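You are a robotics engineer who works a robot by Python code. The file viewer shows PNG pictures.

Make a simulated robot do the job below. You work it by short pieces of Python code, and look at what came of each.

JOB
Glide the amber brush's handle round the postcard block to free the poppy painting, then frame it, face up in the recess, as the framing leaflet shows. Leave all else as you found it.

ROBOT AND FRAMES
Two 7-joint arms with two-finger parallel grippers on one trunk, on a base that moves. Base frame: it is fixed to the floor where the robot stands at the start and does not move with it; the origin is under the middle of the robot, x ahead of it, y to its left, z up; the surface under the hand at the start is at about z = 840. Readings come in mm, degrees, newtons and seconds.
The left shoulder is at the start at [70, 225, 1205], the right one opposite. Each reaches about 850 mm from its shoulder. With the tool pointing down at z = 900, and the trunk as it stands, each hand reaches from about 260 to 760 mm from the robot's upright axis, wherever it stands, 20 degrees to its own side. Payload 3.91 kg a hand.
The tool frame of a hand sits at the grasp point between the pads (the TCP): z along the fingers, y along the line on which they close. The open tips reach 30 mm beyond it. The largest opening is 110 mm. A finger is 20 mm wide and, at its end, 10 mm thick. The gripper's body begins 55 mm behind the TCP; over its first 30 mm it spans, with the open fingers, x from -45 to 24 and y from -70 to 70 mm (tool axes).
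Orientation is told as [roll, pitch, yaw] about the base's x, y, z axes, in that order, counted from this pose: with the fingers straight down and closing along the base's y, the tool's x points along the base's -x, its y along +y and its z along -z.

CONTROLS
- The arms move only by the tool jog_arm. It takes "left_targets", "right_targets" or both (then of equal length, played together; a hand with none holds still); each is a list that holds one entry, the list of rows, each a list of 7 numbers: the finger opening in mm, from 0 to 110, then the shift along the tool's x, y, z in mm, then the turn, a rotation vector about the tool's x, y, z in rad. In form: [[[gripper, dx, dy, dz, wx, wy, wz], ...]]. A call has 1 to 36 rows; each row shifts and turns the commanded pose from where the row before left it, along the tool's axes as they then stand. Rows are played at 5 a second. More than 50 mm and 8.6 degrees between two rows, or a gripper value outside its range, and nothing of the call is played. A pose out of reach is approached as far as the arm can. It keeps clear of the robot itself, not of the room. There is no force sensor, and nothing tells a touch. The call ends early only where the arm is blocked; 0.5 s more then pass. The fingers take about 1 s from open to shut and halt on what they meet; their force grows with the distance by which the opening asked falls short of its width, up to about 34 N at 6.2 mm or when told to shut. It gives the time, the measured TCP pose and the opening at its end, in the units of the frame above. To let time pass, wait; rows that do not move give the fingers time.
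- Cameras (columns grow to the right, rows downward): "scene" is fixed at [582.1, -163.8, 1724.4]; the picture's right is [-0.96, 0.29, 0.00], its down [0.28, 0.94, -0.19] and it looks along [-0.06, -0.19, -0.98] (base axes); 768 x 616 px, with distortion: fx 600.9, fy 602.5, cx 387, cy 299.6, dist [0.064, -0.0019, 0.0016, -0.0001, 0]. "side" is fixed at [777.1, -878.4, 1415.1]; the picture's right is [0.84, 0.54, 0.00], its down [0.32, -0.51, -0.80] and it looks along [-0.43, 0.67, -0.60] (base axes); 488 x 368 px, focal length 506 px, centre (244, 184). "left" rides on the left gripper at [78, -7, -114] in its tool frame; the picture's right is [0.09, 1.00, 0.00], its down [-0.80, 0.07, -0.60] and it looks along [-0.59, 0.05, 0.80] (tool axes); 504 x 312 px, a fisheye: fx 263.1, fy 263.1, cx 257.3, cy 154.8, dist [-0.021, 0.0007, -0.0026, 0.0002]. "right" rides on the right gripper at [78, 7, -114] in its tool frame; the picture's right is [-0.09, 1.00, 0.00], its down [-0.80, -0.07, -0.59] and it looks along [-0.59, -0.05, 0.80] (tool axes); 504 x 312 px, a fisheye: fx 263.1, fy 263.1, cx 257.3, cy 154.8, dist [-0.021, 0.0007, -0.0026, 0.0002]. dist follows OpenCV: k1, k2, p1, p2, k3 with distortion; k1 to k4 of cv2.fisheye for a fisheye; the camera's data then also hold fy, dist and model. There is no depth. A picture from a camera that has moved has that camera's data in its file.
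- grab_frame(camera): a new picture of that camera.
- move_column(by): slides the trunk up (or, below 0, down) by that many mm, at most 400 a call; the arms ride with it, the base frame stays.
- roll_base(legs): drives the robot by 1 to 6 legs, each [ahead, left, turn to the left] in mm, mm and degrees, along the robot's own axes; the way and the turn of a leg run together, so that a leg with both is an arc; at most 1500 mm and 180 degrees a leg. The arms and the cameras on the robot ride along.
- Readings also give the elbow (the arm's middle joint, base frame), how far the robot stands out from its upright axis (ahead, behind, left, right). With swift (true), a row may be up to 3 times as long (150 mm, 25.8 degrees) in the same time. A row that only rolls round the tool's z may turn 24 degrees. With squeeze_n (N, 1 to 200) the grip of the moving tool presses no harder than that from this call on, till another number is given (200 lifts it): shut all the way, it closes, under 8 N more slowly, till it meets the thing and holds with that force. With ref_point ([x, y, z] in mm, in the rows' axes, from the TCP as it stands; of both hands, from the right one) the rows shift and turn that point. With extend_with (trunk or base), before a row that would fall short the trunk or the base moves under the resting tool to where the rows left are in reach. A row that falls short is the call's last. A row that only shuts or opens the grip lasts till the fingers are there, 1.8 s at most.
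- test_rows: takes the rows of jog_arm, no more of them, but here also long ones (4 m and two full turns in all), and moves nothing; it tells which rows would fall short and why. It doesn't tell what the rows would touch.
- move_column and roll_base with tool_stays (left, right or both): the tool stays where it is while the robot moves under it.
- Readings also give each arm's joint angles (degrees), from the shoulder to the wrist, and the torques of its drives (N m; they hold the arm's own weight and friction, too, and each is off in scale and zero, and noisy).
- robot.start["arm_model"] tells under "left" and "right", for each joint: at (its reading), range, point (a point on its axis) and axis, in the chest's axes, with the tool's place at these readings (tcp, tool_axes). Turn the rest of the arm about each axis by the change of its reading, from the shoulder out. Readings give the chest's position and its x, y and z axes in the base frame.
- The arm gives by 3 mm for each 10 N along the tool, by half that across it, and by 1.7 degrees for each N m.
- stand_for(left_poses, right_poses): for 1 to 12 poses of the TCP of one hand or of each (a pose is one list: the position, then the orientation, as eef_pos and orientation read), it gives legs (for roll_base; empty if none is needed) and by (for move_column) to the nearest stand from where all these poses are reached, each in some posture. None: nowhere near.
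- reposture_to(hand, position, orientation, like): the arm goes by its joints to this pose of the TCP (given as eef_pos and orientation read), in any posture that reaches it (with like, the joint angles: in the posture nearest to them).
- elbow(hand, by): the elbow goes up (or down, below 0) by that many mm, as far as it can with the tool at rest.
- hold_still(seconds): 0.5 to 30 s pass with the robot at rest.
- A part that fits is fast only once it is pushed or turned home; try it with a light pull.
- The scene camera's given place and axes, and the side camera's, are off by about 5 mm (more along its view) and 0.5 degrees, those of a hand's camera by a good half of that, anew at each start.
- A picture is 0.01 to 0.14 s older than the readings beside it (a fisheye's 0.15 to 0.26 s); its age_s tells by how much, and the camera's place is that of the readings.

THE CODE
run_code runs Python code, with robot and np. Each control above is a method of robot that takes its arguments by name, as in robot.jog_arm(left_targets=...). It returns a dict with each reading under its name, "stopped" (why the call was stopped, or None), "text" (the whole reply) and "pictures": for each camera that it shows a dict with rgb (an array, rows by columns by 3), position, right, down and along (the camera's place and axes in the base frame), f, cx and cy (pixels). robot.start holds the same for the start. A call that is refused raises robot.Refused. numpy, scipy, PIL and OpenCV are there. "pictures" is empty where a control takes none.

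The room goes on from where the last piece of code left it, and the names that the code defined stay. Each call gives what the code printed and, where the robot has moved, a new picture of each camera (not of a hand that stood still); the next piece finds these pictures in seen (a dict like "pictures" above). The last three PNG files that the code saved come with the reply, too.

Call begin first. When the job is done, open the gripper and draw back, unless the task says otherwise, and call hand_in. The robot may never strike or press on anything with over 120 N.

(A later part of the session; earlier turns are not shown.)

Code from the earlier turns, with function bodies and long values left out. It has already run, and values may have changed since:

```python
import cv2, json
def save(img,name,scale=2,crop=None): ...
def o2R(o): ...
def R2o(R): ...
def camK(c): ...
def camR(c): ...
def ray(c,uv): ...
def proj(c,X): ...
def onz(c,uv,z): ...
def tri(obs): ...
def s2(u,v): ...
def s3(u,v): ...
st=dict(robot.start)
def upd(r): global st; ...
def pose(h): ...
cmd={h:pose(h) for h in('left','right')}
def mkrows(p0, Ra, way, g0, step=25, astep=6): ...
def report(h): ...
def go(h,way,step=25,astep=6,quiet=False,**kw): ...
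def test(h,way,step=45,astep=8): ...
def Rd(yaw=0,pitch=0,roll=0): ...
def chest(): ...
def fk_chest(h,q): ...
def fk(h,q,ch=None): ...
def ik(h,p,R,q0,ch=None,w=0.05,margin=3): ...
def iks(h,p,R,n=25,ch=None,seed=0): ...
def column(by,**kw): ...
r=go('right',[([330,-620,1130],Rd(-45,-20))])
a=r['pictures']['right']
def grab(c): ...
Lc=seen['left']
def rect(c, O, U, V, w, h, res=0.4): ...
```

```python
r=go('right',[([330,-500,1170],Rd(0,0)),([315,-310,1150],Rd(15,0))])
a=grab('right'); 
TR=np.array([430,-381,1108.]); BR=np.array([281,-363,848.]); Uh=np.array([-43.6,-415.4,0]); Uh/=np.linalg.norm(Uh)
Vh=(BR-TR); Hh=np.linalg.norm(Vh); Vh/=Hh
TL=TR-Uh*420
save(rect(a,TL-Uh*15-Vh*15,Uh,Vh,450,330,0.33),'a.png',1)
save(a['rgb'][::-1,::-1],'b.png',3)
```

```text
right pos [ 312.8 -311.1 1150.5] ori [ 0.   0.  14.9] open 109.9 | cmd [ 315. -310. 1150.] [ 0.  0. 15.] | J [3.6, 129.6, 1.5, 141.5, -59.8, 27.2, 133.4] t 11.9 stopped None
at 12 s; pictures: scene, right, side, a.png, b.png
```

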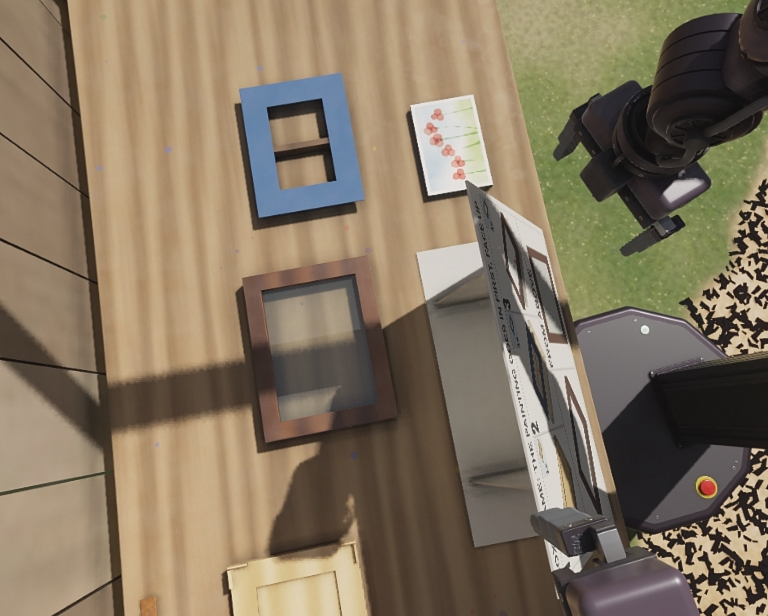

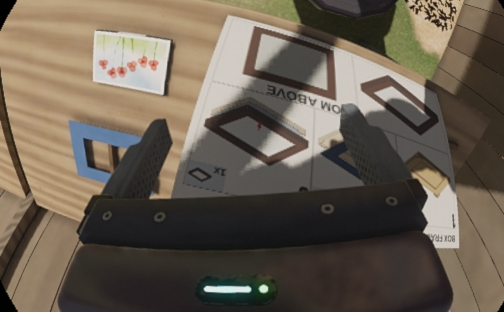

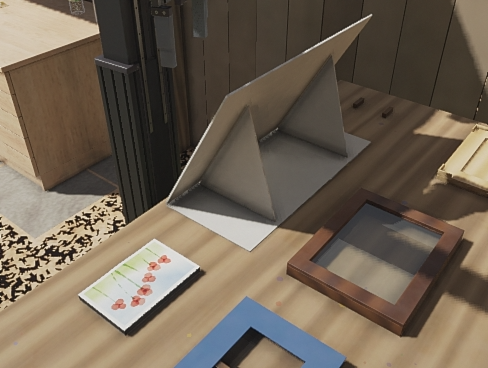

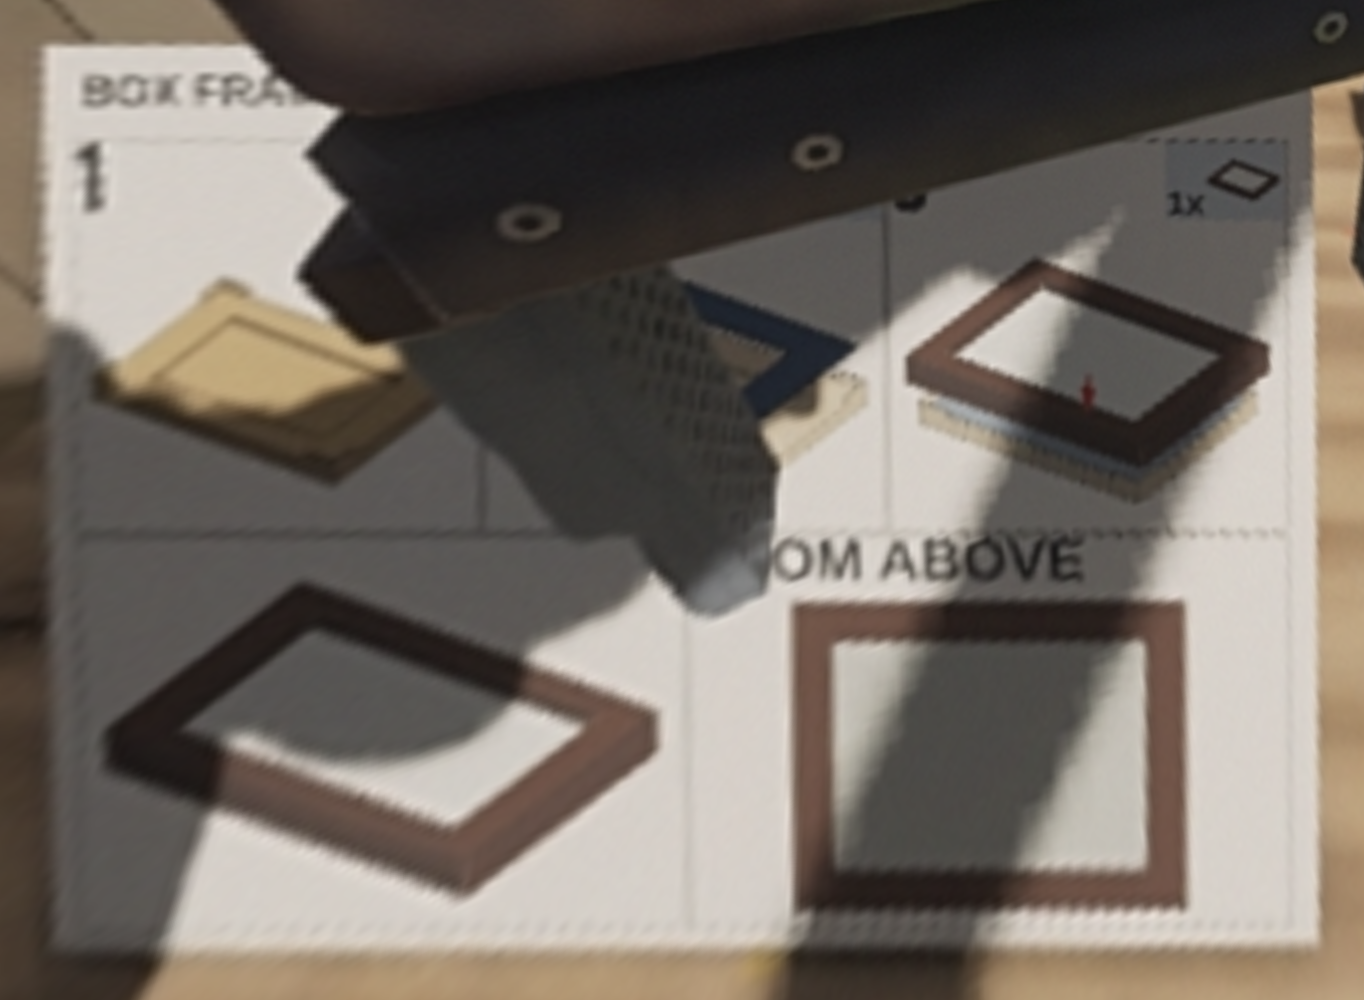

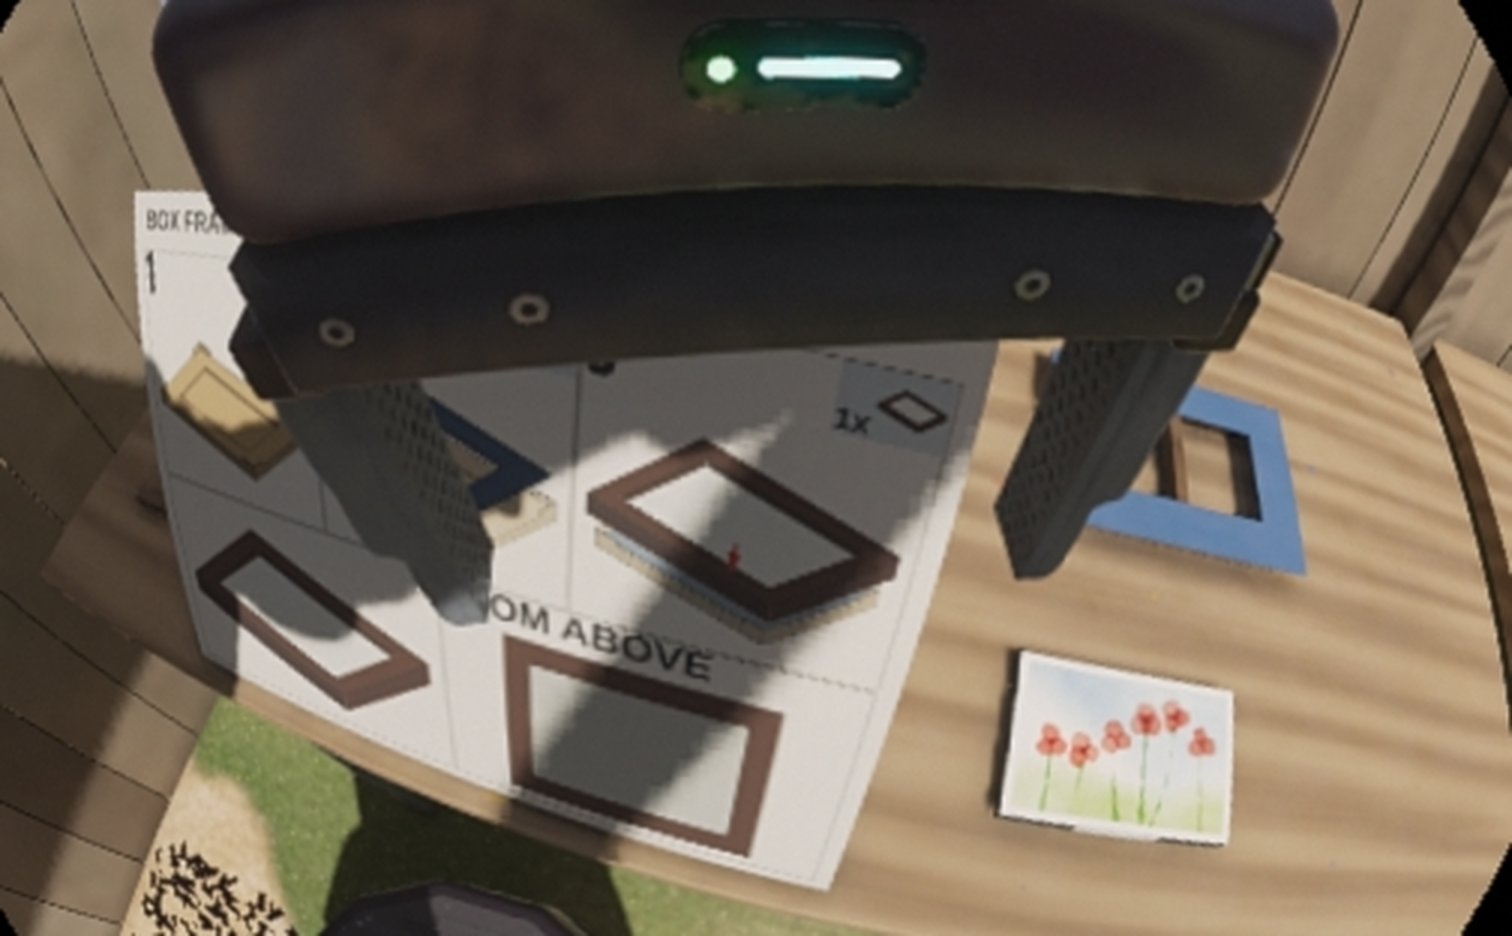

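```python
test('right',[([360,-300,1190],Rd(25,-25))])
r=go('right',[([360,-300,1190],Rd(25,-25))])
robot.hold_still(seconds=0.5)
a=grab('right'); 
save(rect(a,TL-Uh*15-Vh*15,Uh,Vh,450,330,0.33),'a.png',1)
```

```text
4 every row is in reach
right pos [ 357.9 -299.7 1190.5] ori [ -0.2 -25.2  25.1] open 109.9 | cmd [ 360. -300. 1190.] [ -0. -25.  25.] | J [43.1, 111.6, -24.2, 144.4, -63.9, 16.0, 116.4] t 13.4 stopped None
at 14 s; pictures: scene, right, side, a.png
```

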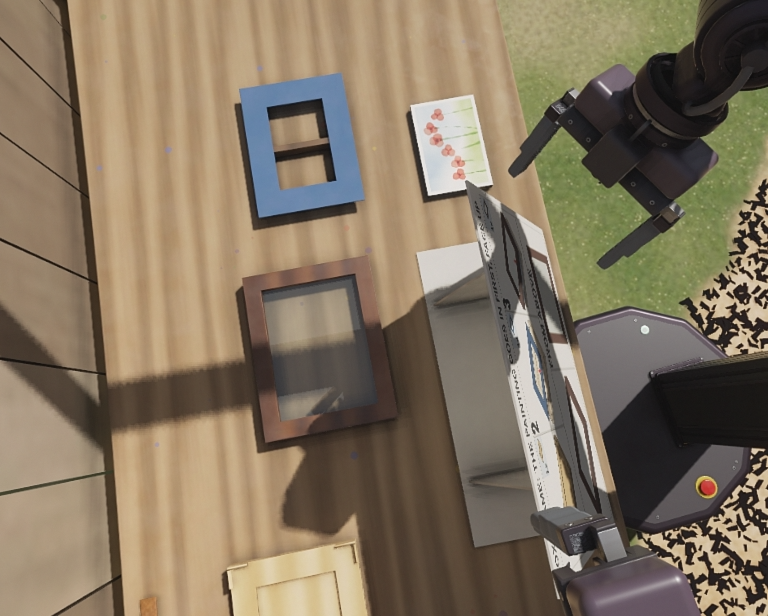

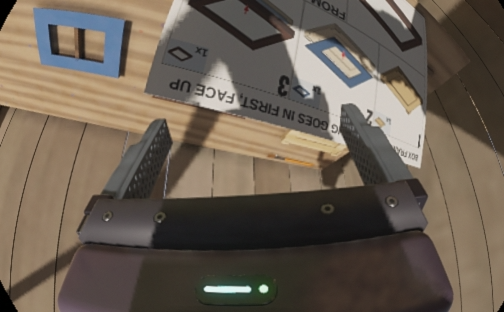

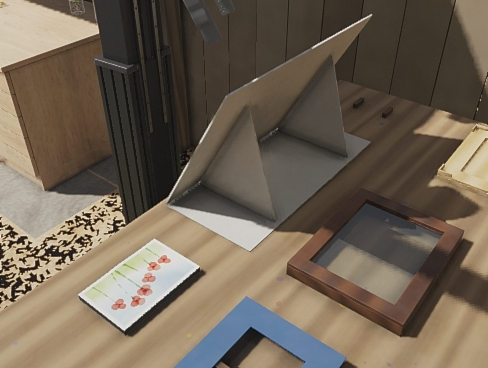

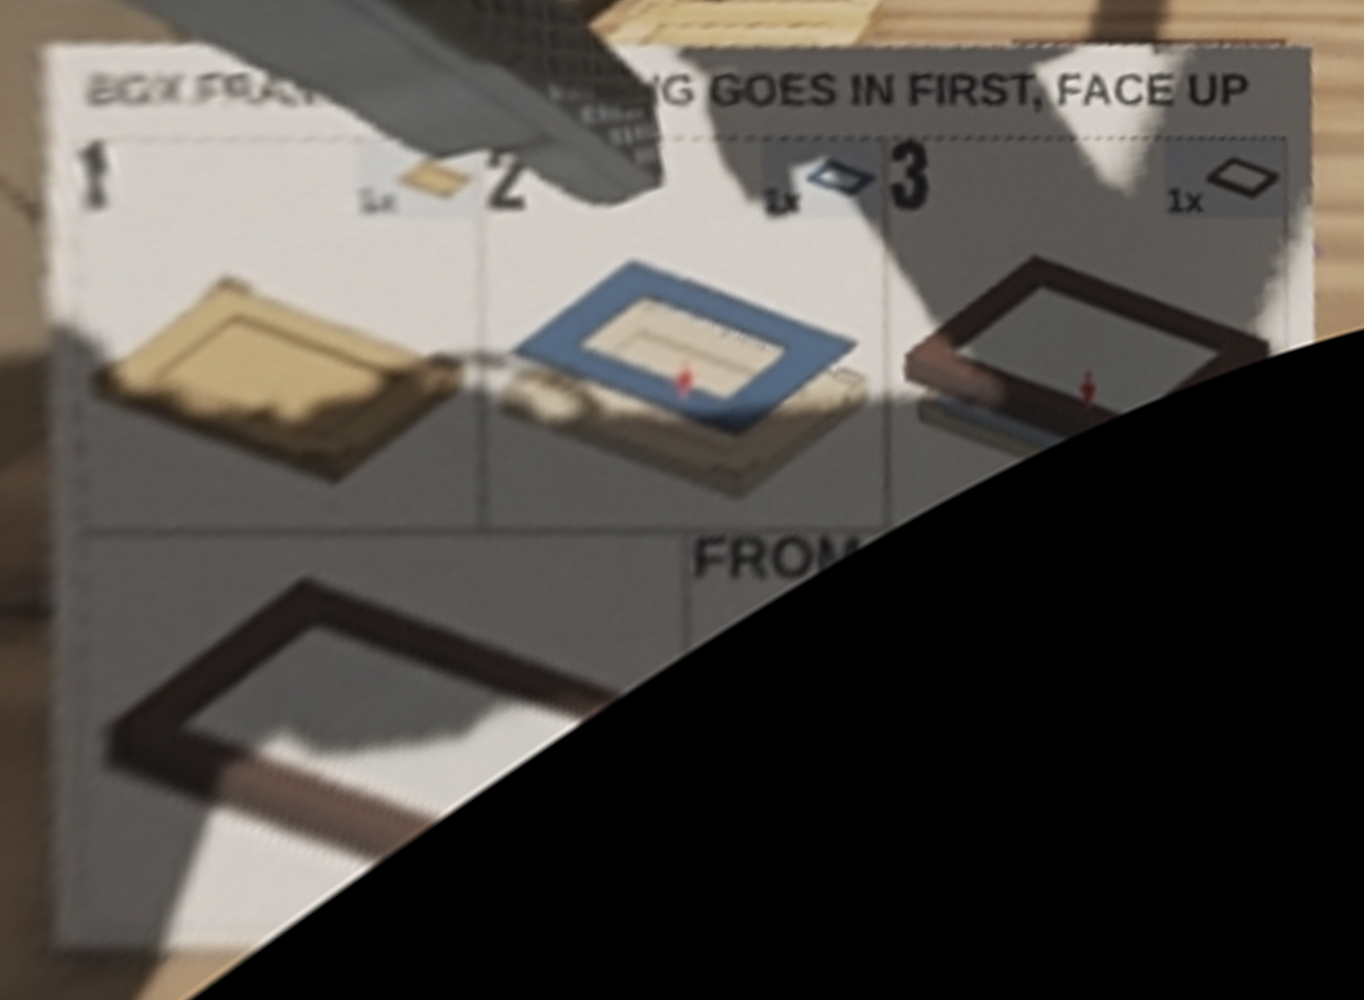

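```python
views={}
def snap(cam,name,still=True):
    if still: upd(robot.hold_still(seconds=0.5))
    c=grab(cam); c=dict(c)
    if cam in('left','right'): c['tcp']=pose(cam); c['hand']=cam
    views[name]=c; return c
views['S0']=seen['scene']; views['D0']=seen['side']
r=go('right',[([330,-400,1190],Rd(10,-10)),([320,-530,1150],Rd(-6,-10)),([305,-525,930],Rd(-6,-15))])
a=snap('right','blk1')
save(a['rgb'],'a.png',3)
```

```text
right pos [ 303.9 -523.6  931.8] ori [  0.1 -15.1  -5.9] open 109.9 | cmd [ 305. -525.  930.] [  0. -15.  -6.] | J [31.9, 107.8, -78.0, 111.2, -28.2, -3.2, 100.7] t 18.8 stopped None
at 19 s; pictures: scene, right, side, a.png
```

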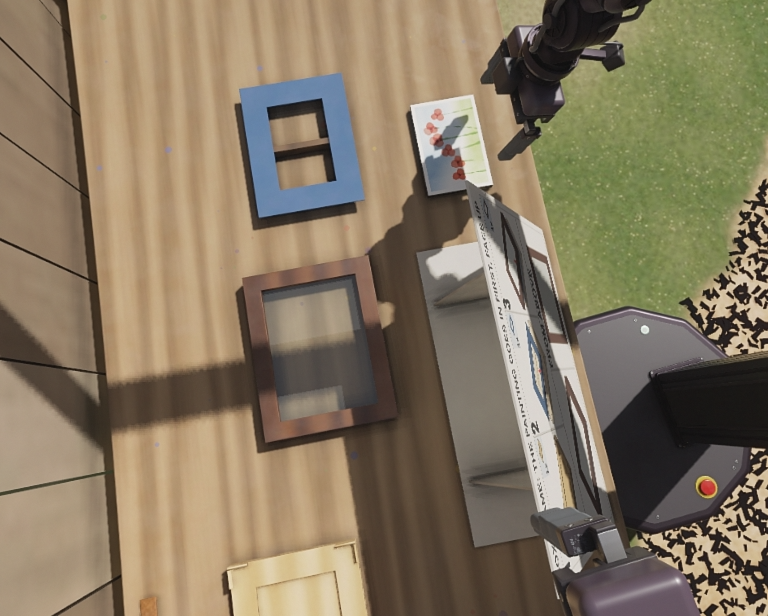

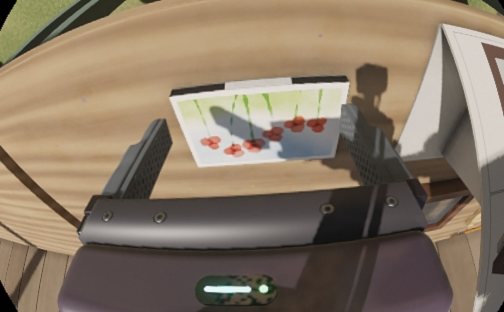

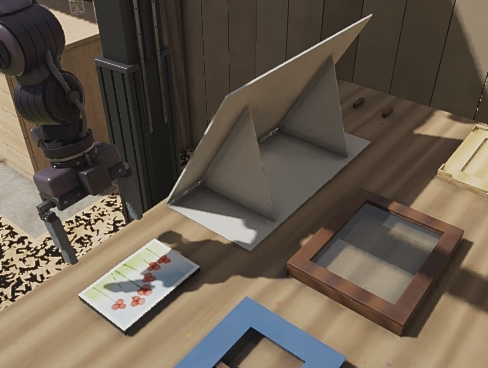

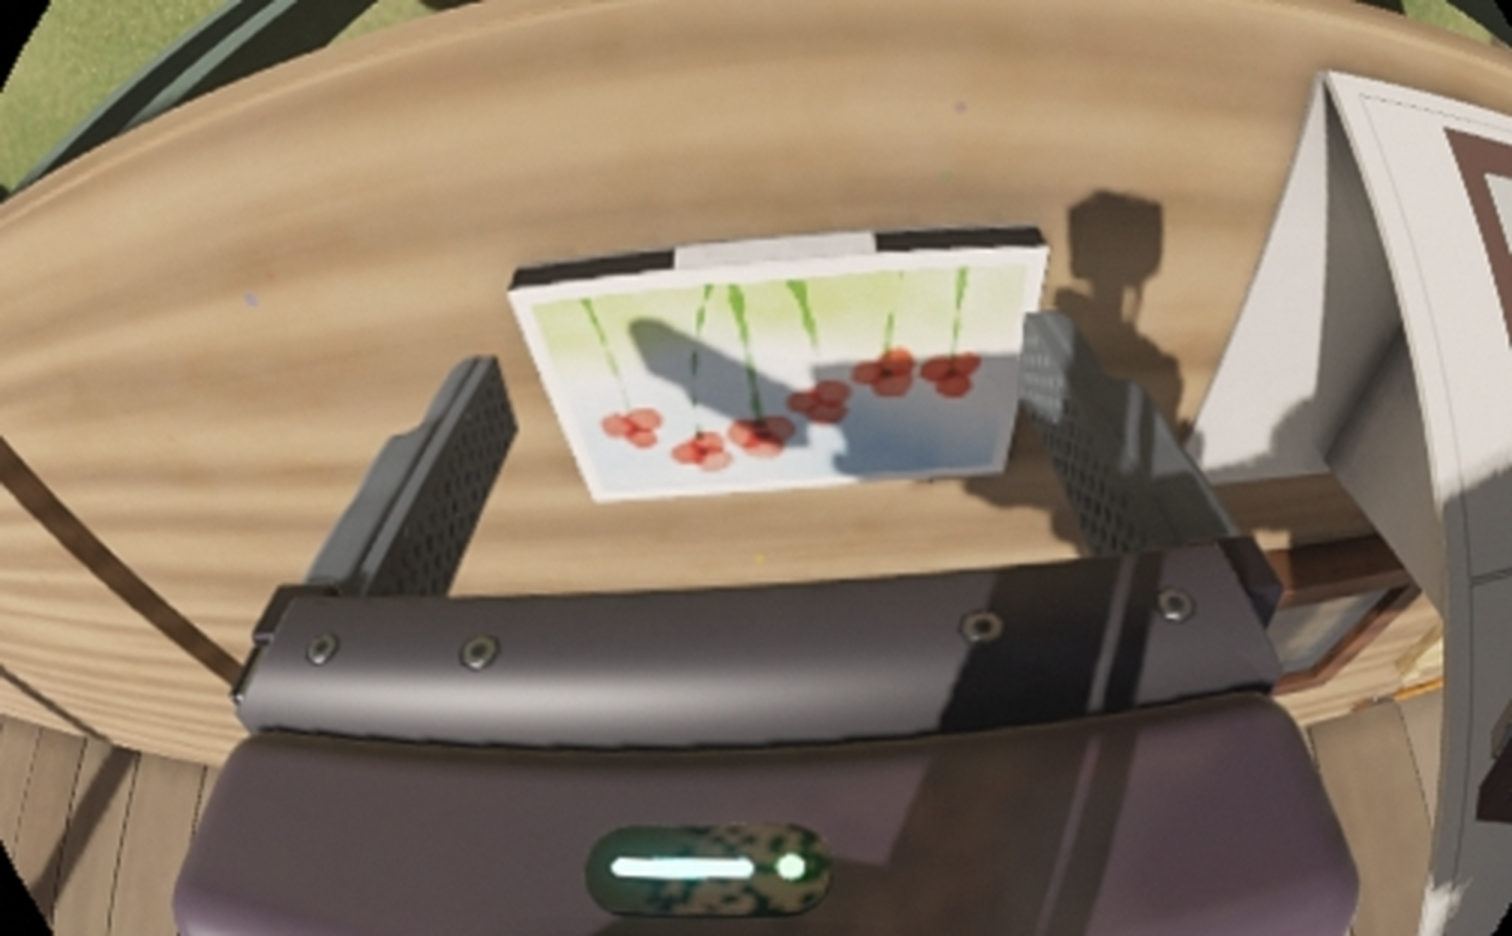

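```python
test('right',[([310,-525,905],Rd(-6,-40))])
r=go('right',[([310,-525,905],Rd(-6,-40))])
a=snap('right','blk2')
save(a['rgb'],'a.png',6,(150,60,390,190))
```

```text
4 every row is in reach
right pos [ 308.7 -523.9  906.7] ori [  0.1 -40.   -5.9] open 109.9 | cmd [ 310. -525.  905.] [  0. -40.  -6.] | J [27.9, 104.0, -99.1, 109.2, 21.5, -8.1, 90.4] t 20.9 stopped None
at 21 s; pictures: scene, right, side, a.png
```

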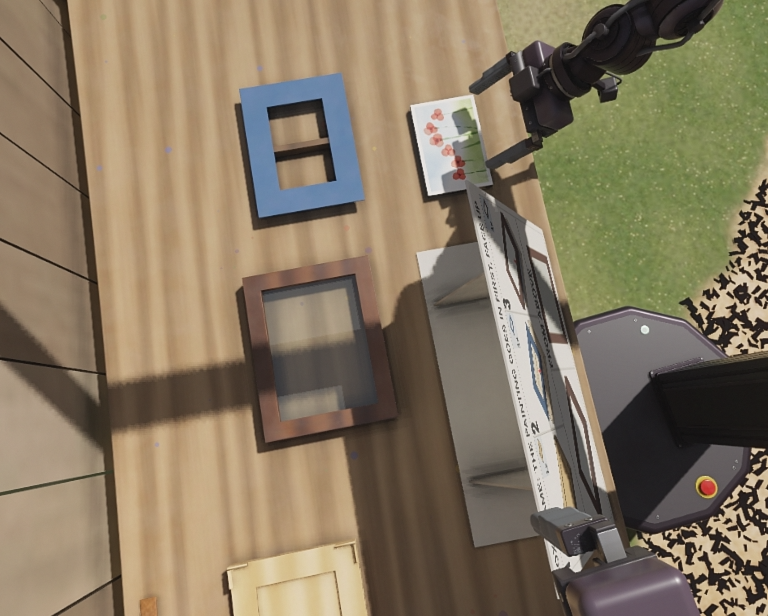

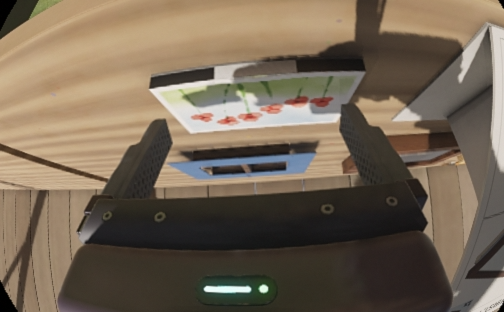

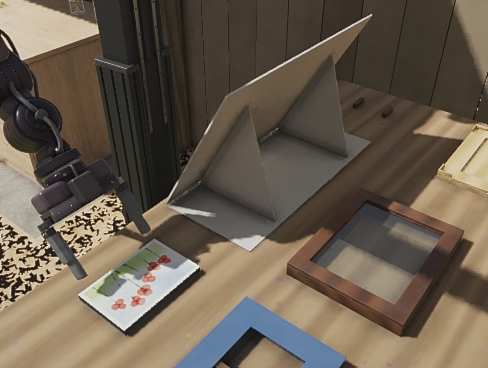

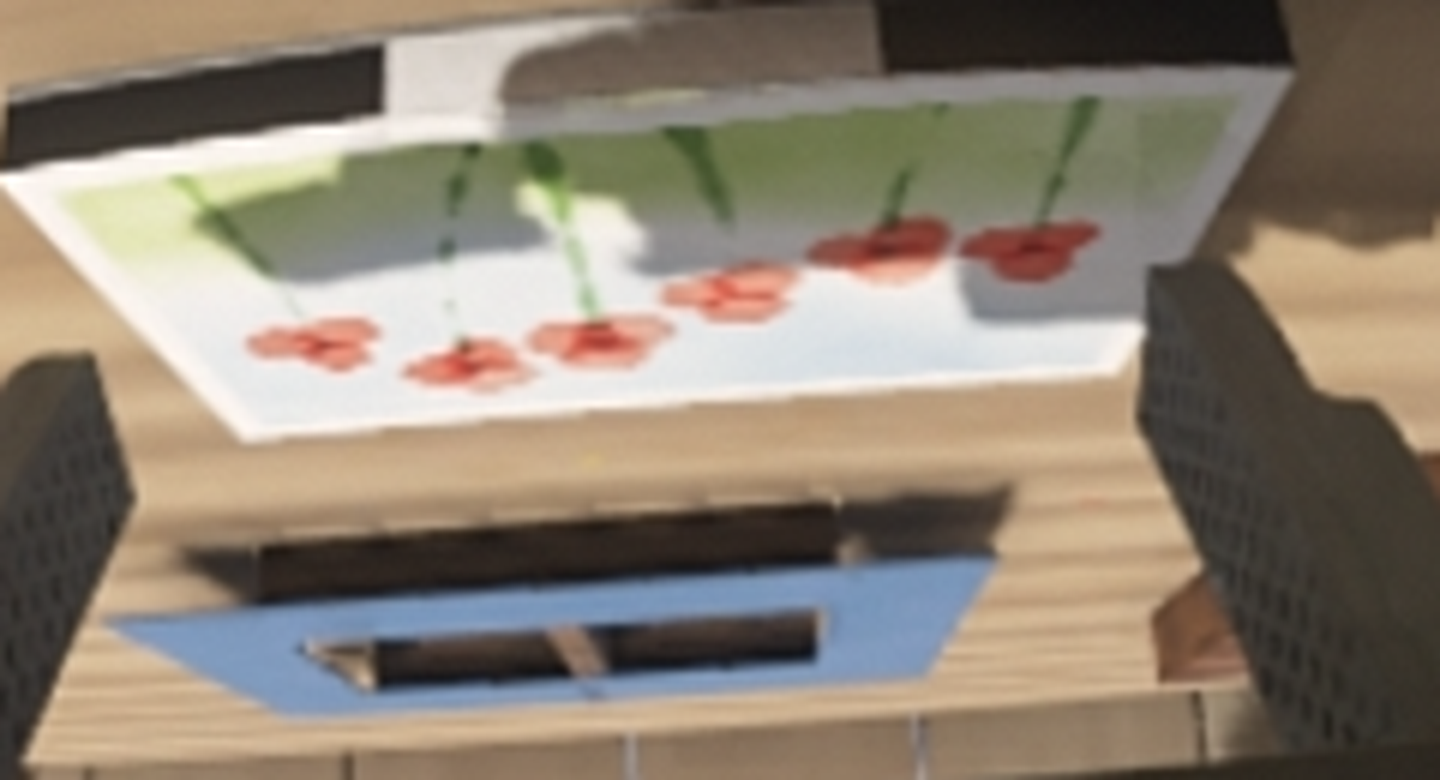

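```python
test('right',[([300,-525,895],Rd(-6,-60))])
r=go('right',[([300,-525,895],Rd(-6,-60))])
a=snap('right','blk3')
save(a['rgb'][::-1,::-1],'a.png',6,(120,170,380,270))
```

```text
3 every row is in reach
right pos [ 298.8 -524.5  896.6] ori [  0.  -60.1  -6.2] open 109.9 | cmd [ 300. -525.  895.] [  0. -60.  -6.] | J [21.7, 90.3, -112.1, 97.7, 61.2, -8.9, 86.5] t 22.6 stopped None
at 23 s; pictures: scene, right, side, a.png
```

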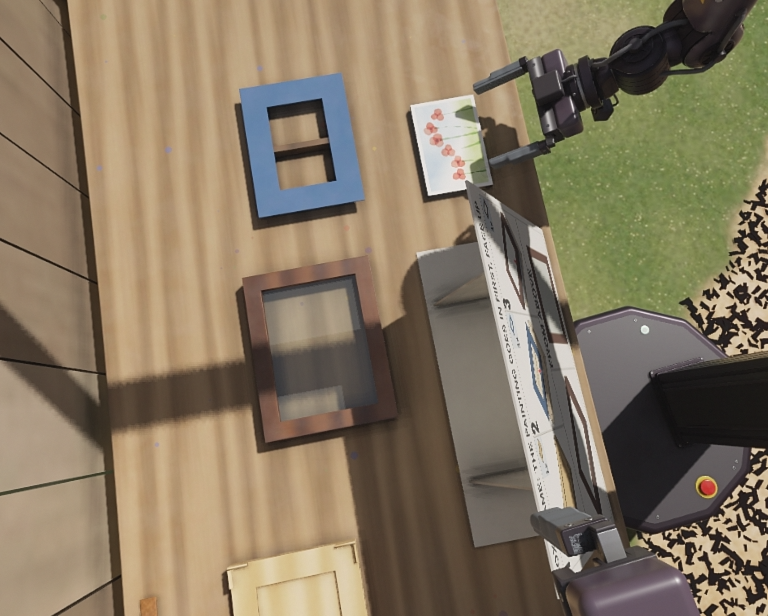

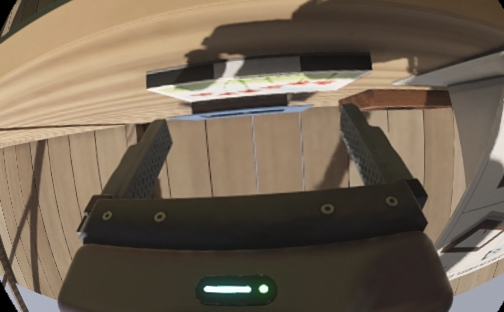

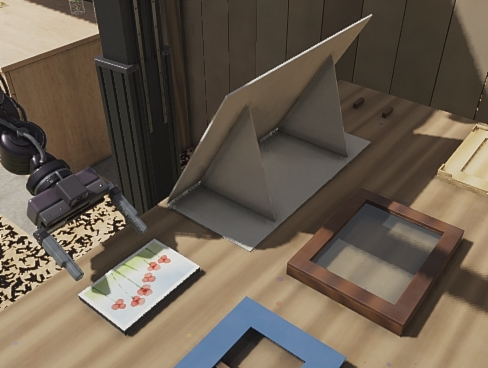

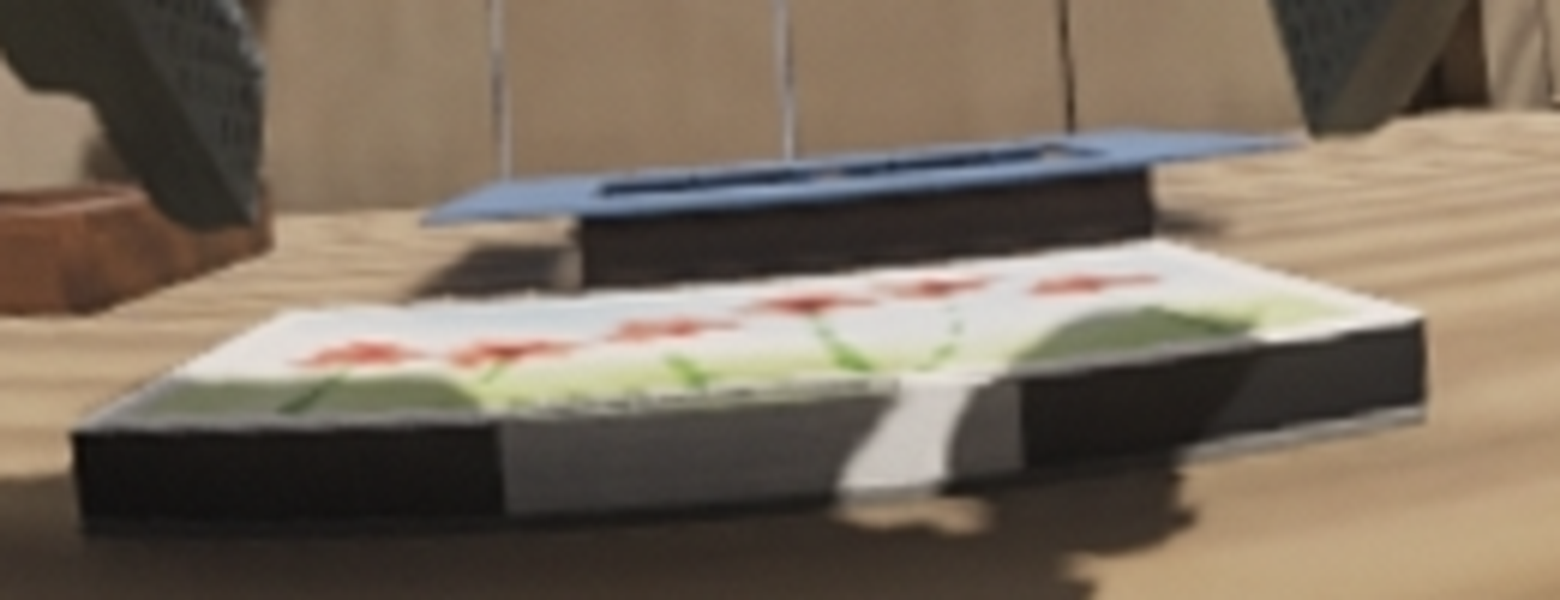

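```python
r=go('right',[([368,-531,898],Rd(-6,-60))],step=15)
a=snap('right','blk4')
ub=np.array([-16,-146.,0]); ub/=np.linalg.norm(ub)
save(rect(a,np.array([331,-452,872.])-ub*10,ub,[0,0,-1],170,40,0.12),'a.png',1)
save(a['rgb'][::-1,::-1],'b.png',8,(160,215,350,312))
```

```text
right pos [ 366.  -530.2  898.6] ori [  0.  -60.1  -6.3] open 109.9 | cmd [ 368. -531.  898.] [  0. -60.  -6.] | J [26.9, 89.5, -104.9, 95.4, 48.6, -9.5, 88.6] t 24.8 stopped None
at 25 s; pictures: scene, right, side, a.png, b.png
```

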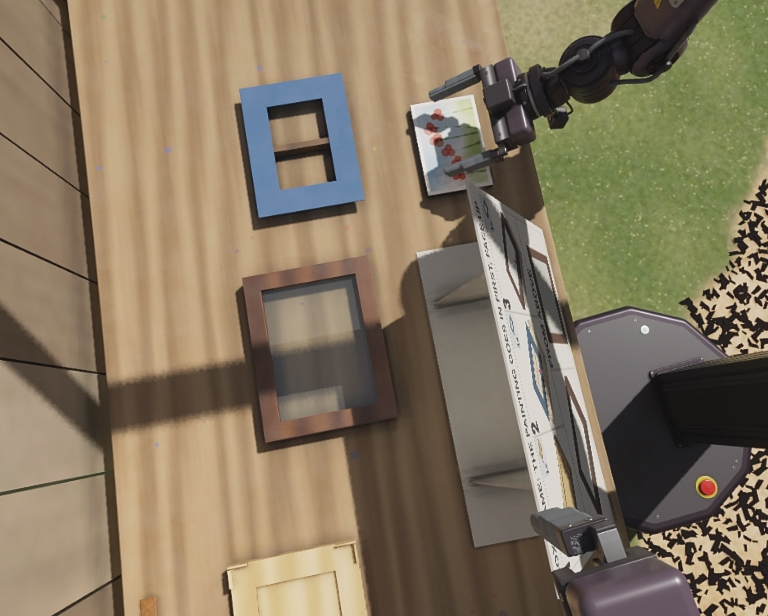

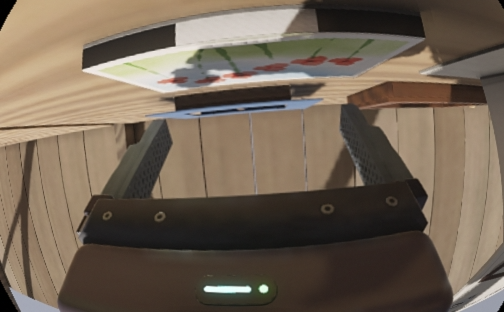

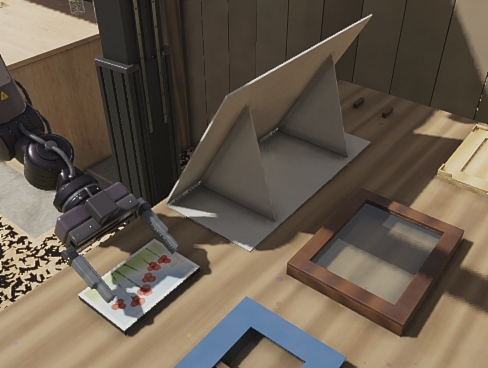

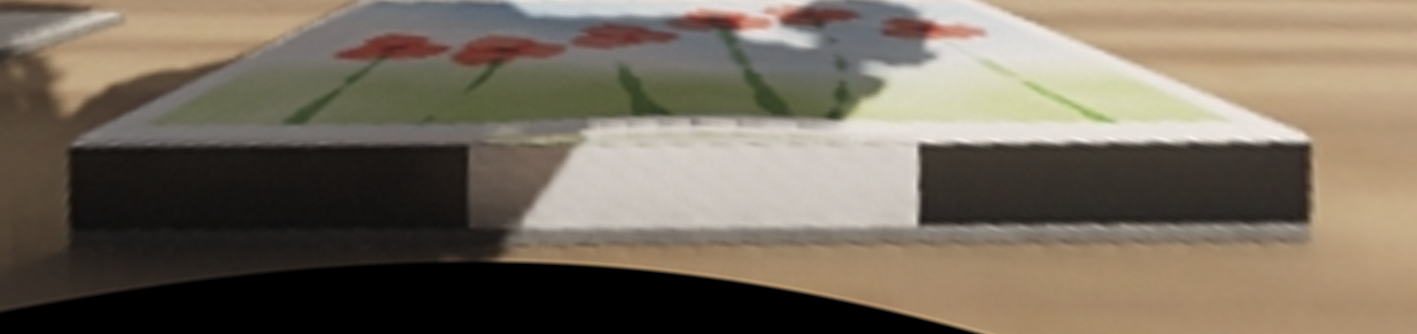

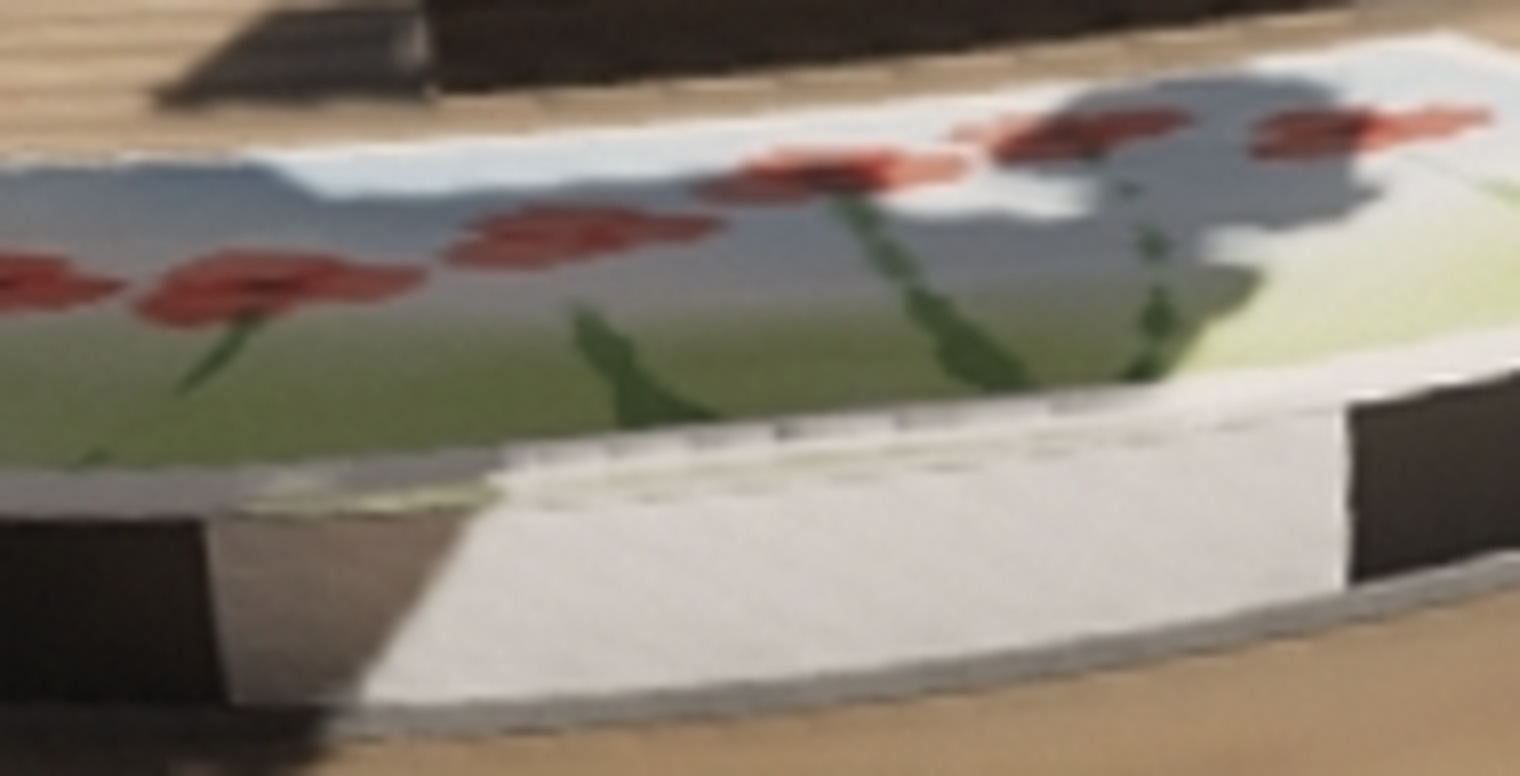

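```python
r=go('right',[([340,-540,960],Rd(-6,-50)),([370,-560,970],Rd(0,0))])
snap('right','c1')
test('right',[([380,-570,970],Rd(85,0))])
r=go('right',[([380,-570,970],Rd(85,0))])
snap('right','c2')
test('right',[([400,-560,970],Rd(170,0))])
save(views['c1']['rgb'],'a.png',3);save(views['c2']['rgb'],'b.png',3)
```

```text
right pos [ 368.  -561.1  970.8] ori [ 0.1 -0.2  0.1] open 109.9 | cmd [ 370. -560.  970.] [-0.  0.  0.] | J [34.7, 89.1, -52.5, 86.8, -71.7, 0.2, 87.5] t 28.2 stopped None
11 every row is in reach
right pos [ 377.7 -570.4  970.5] ori [ 0.  -0.3 85. ] open 109.9 | cmd [ 380. -570.  970.] [-0.  0. 85.] | J [36.5, 86.2, -51.5, 81.8, -74.5, -0.8, -0.6] t 32.1 stopped None
11 every row is in reach
at 33 s; pictures: scene, right, side, a.png, b.png
```

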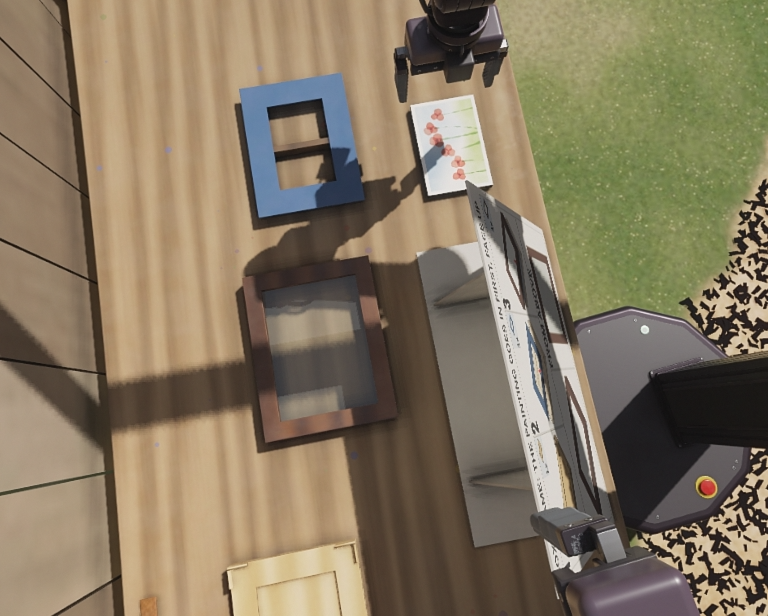

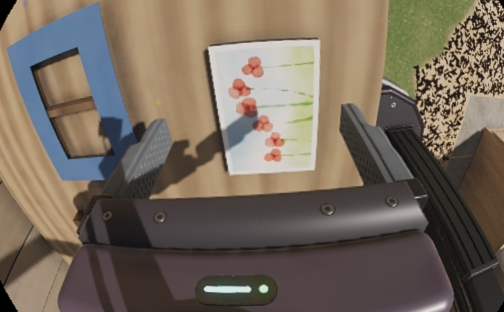

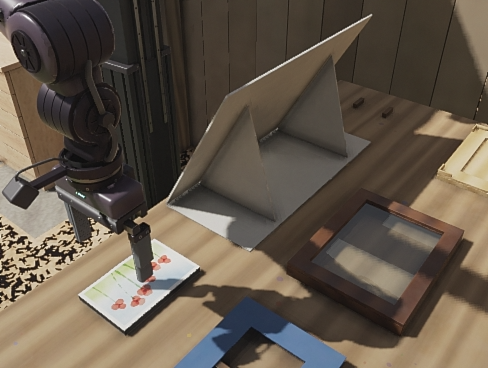

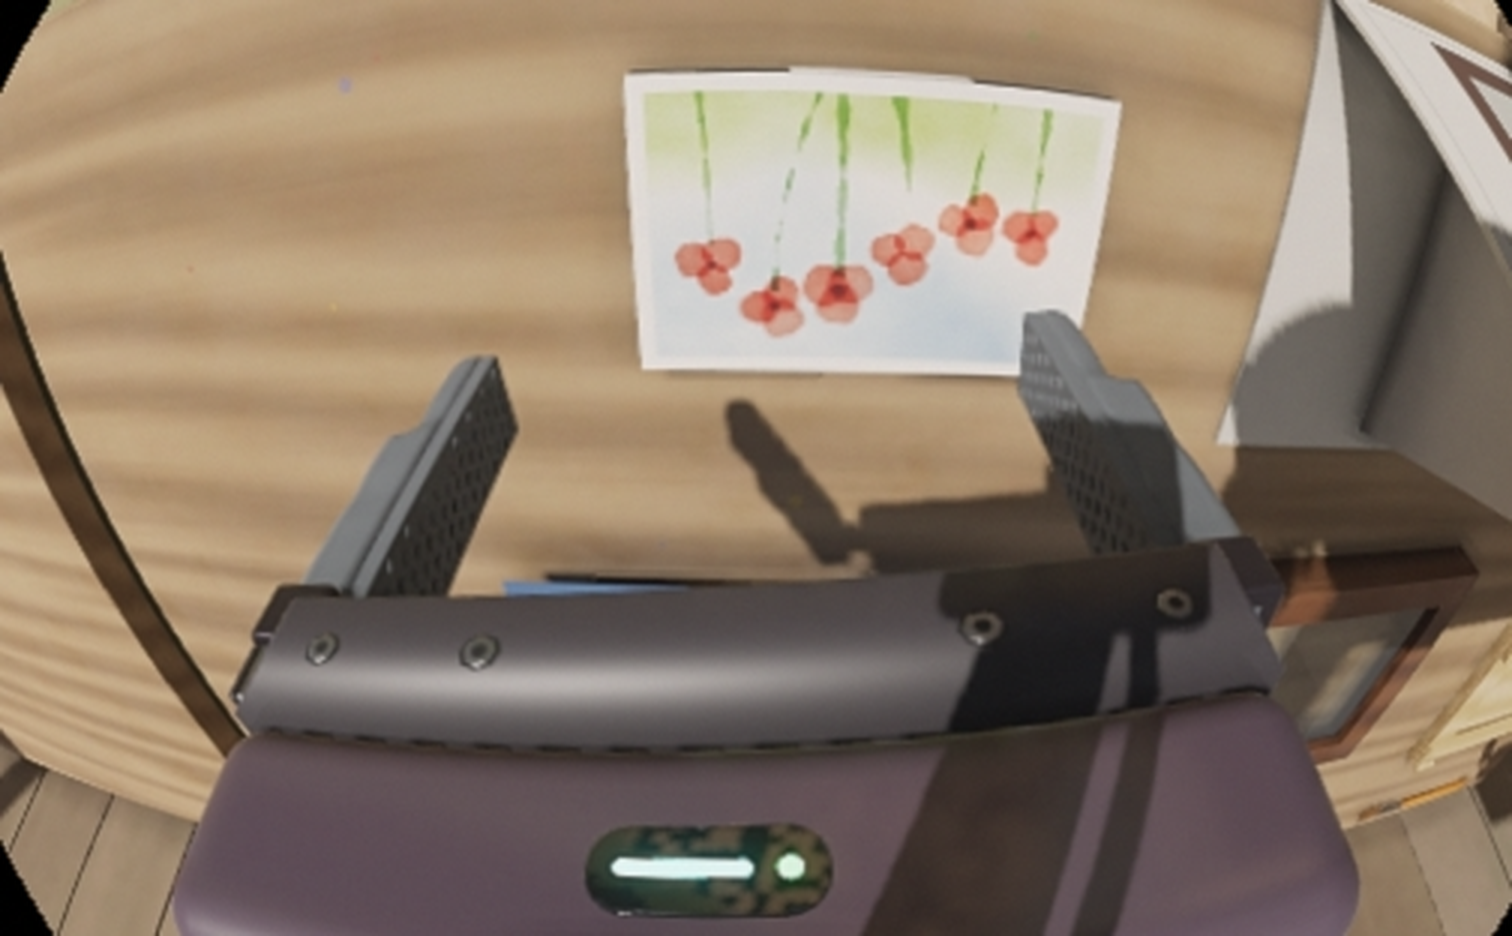

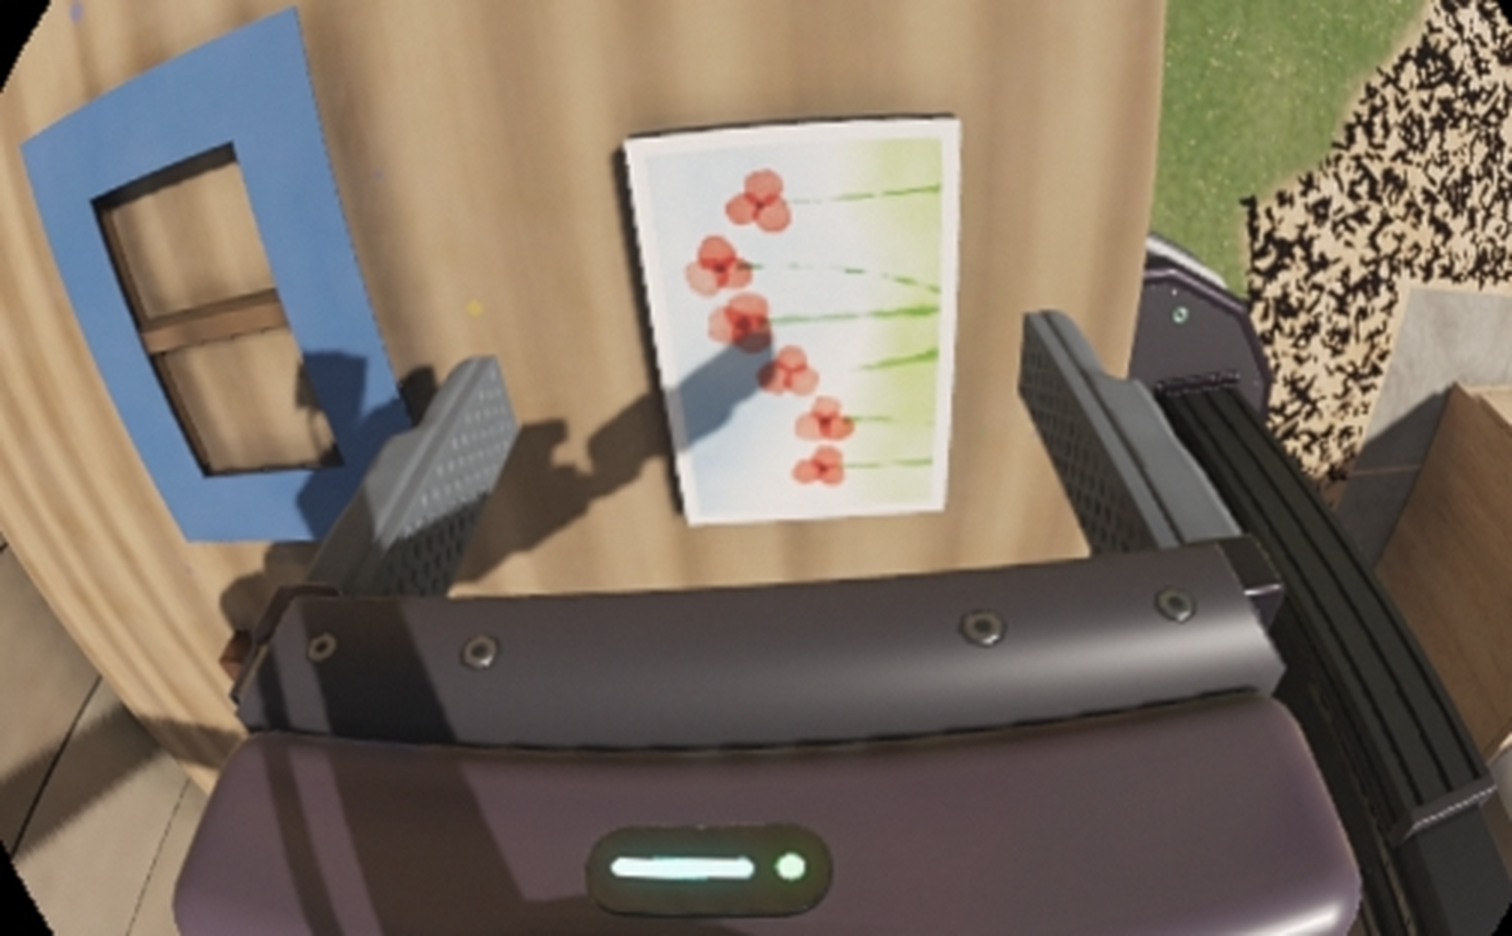

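```python
r=go('right',[([390,-545,965],Rd(174,0))])
snap('right','c3')
test('right',[([600,-620,985],Rd(84,0))])
r=go('right',[([600,-620,985],Rd(84,0))])
snap('right','m1')
save(views['c3']['rgb'],'a.png',3);save(views['m1']['rgb'],'b.png',3)
```

```text
right pos [ 388.2 -545.6  965.7] ori [  0.1  -0.1 174.2] open 109.9 | cmd [ 390. -545.  965.] [  0.   0. 174.] | J [38.3, 84.1, -52.6, 84.5, -75.3, -3.5, -85.9] t 36.0 stopped None
12 right hand would fall short: row 10, 11, 12 (row 10: joint 3 at its end (1 is at the shoulder); short by 12.0 mm and 4.0 degrees; the last pose is in reach with the trunk moved by -100.0 mm; with extend_with the robot looks for a place from which the rows are in reach)
right pos [ 552.8 -603.9  982.4] ori [ -0.4  -0.1 104.2] open 109.9 | cmd [ 600. -620.  985.] [-0.  0. 84.] | J [80.8, 35.1, -145.2, 9.5, -59.7, 56.2, -19.1] t 41.0 stopped None
at 41 s; pictures: scene, right, side, a.png, b.png
```

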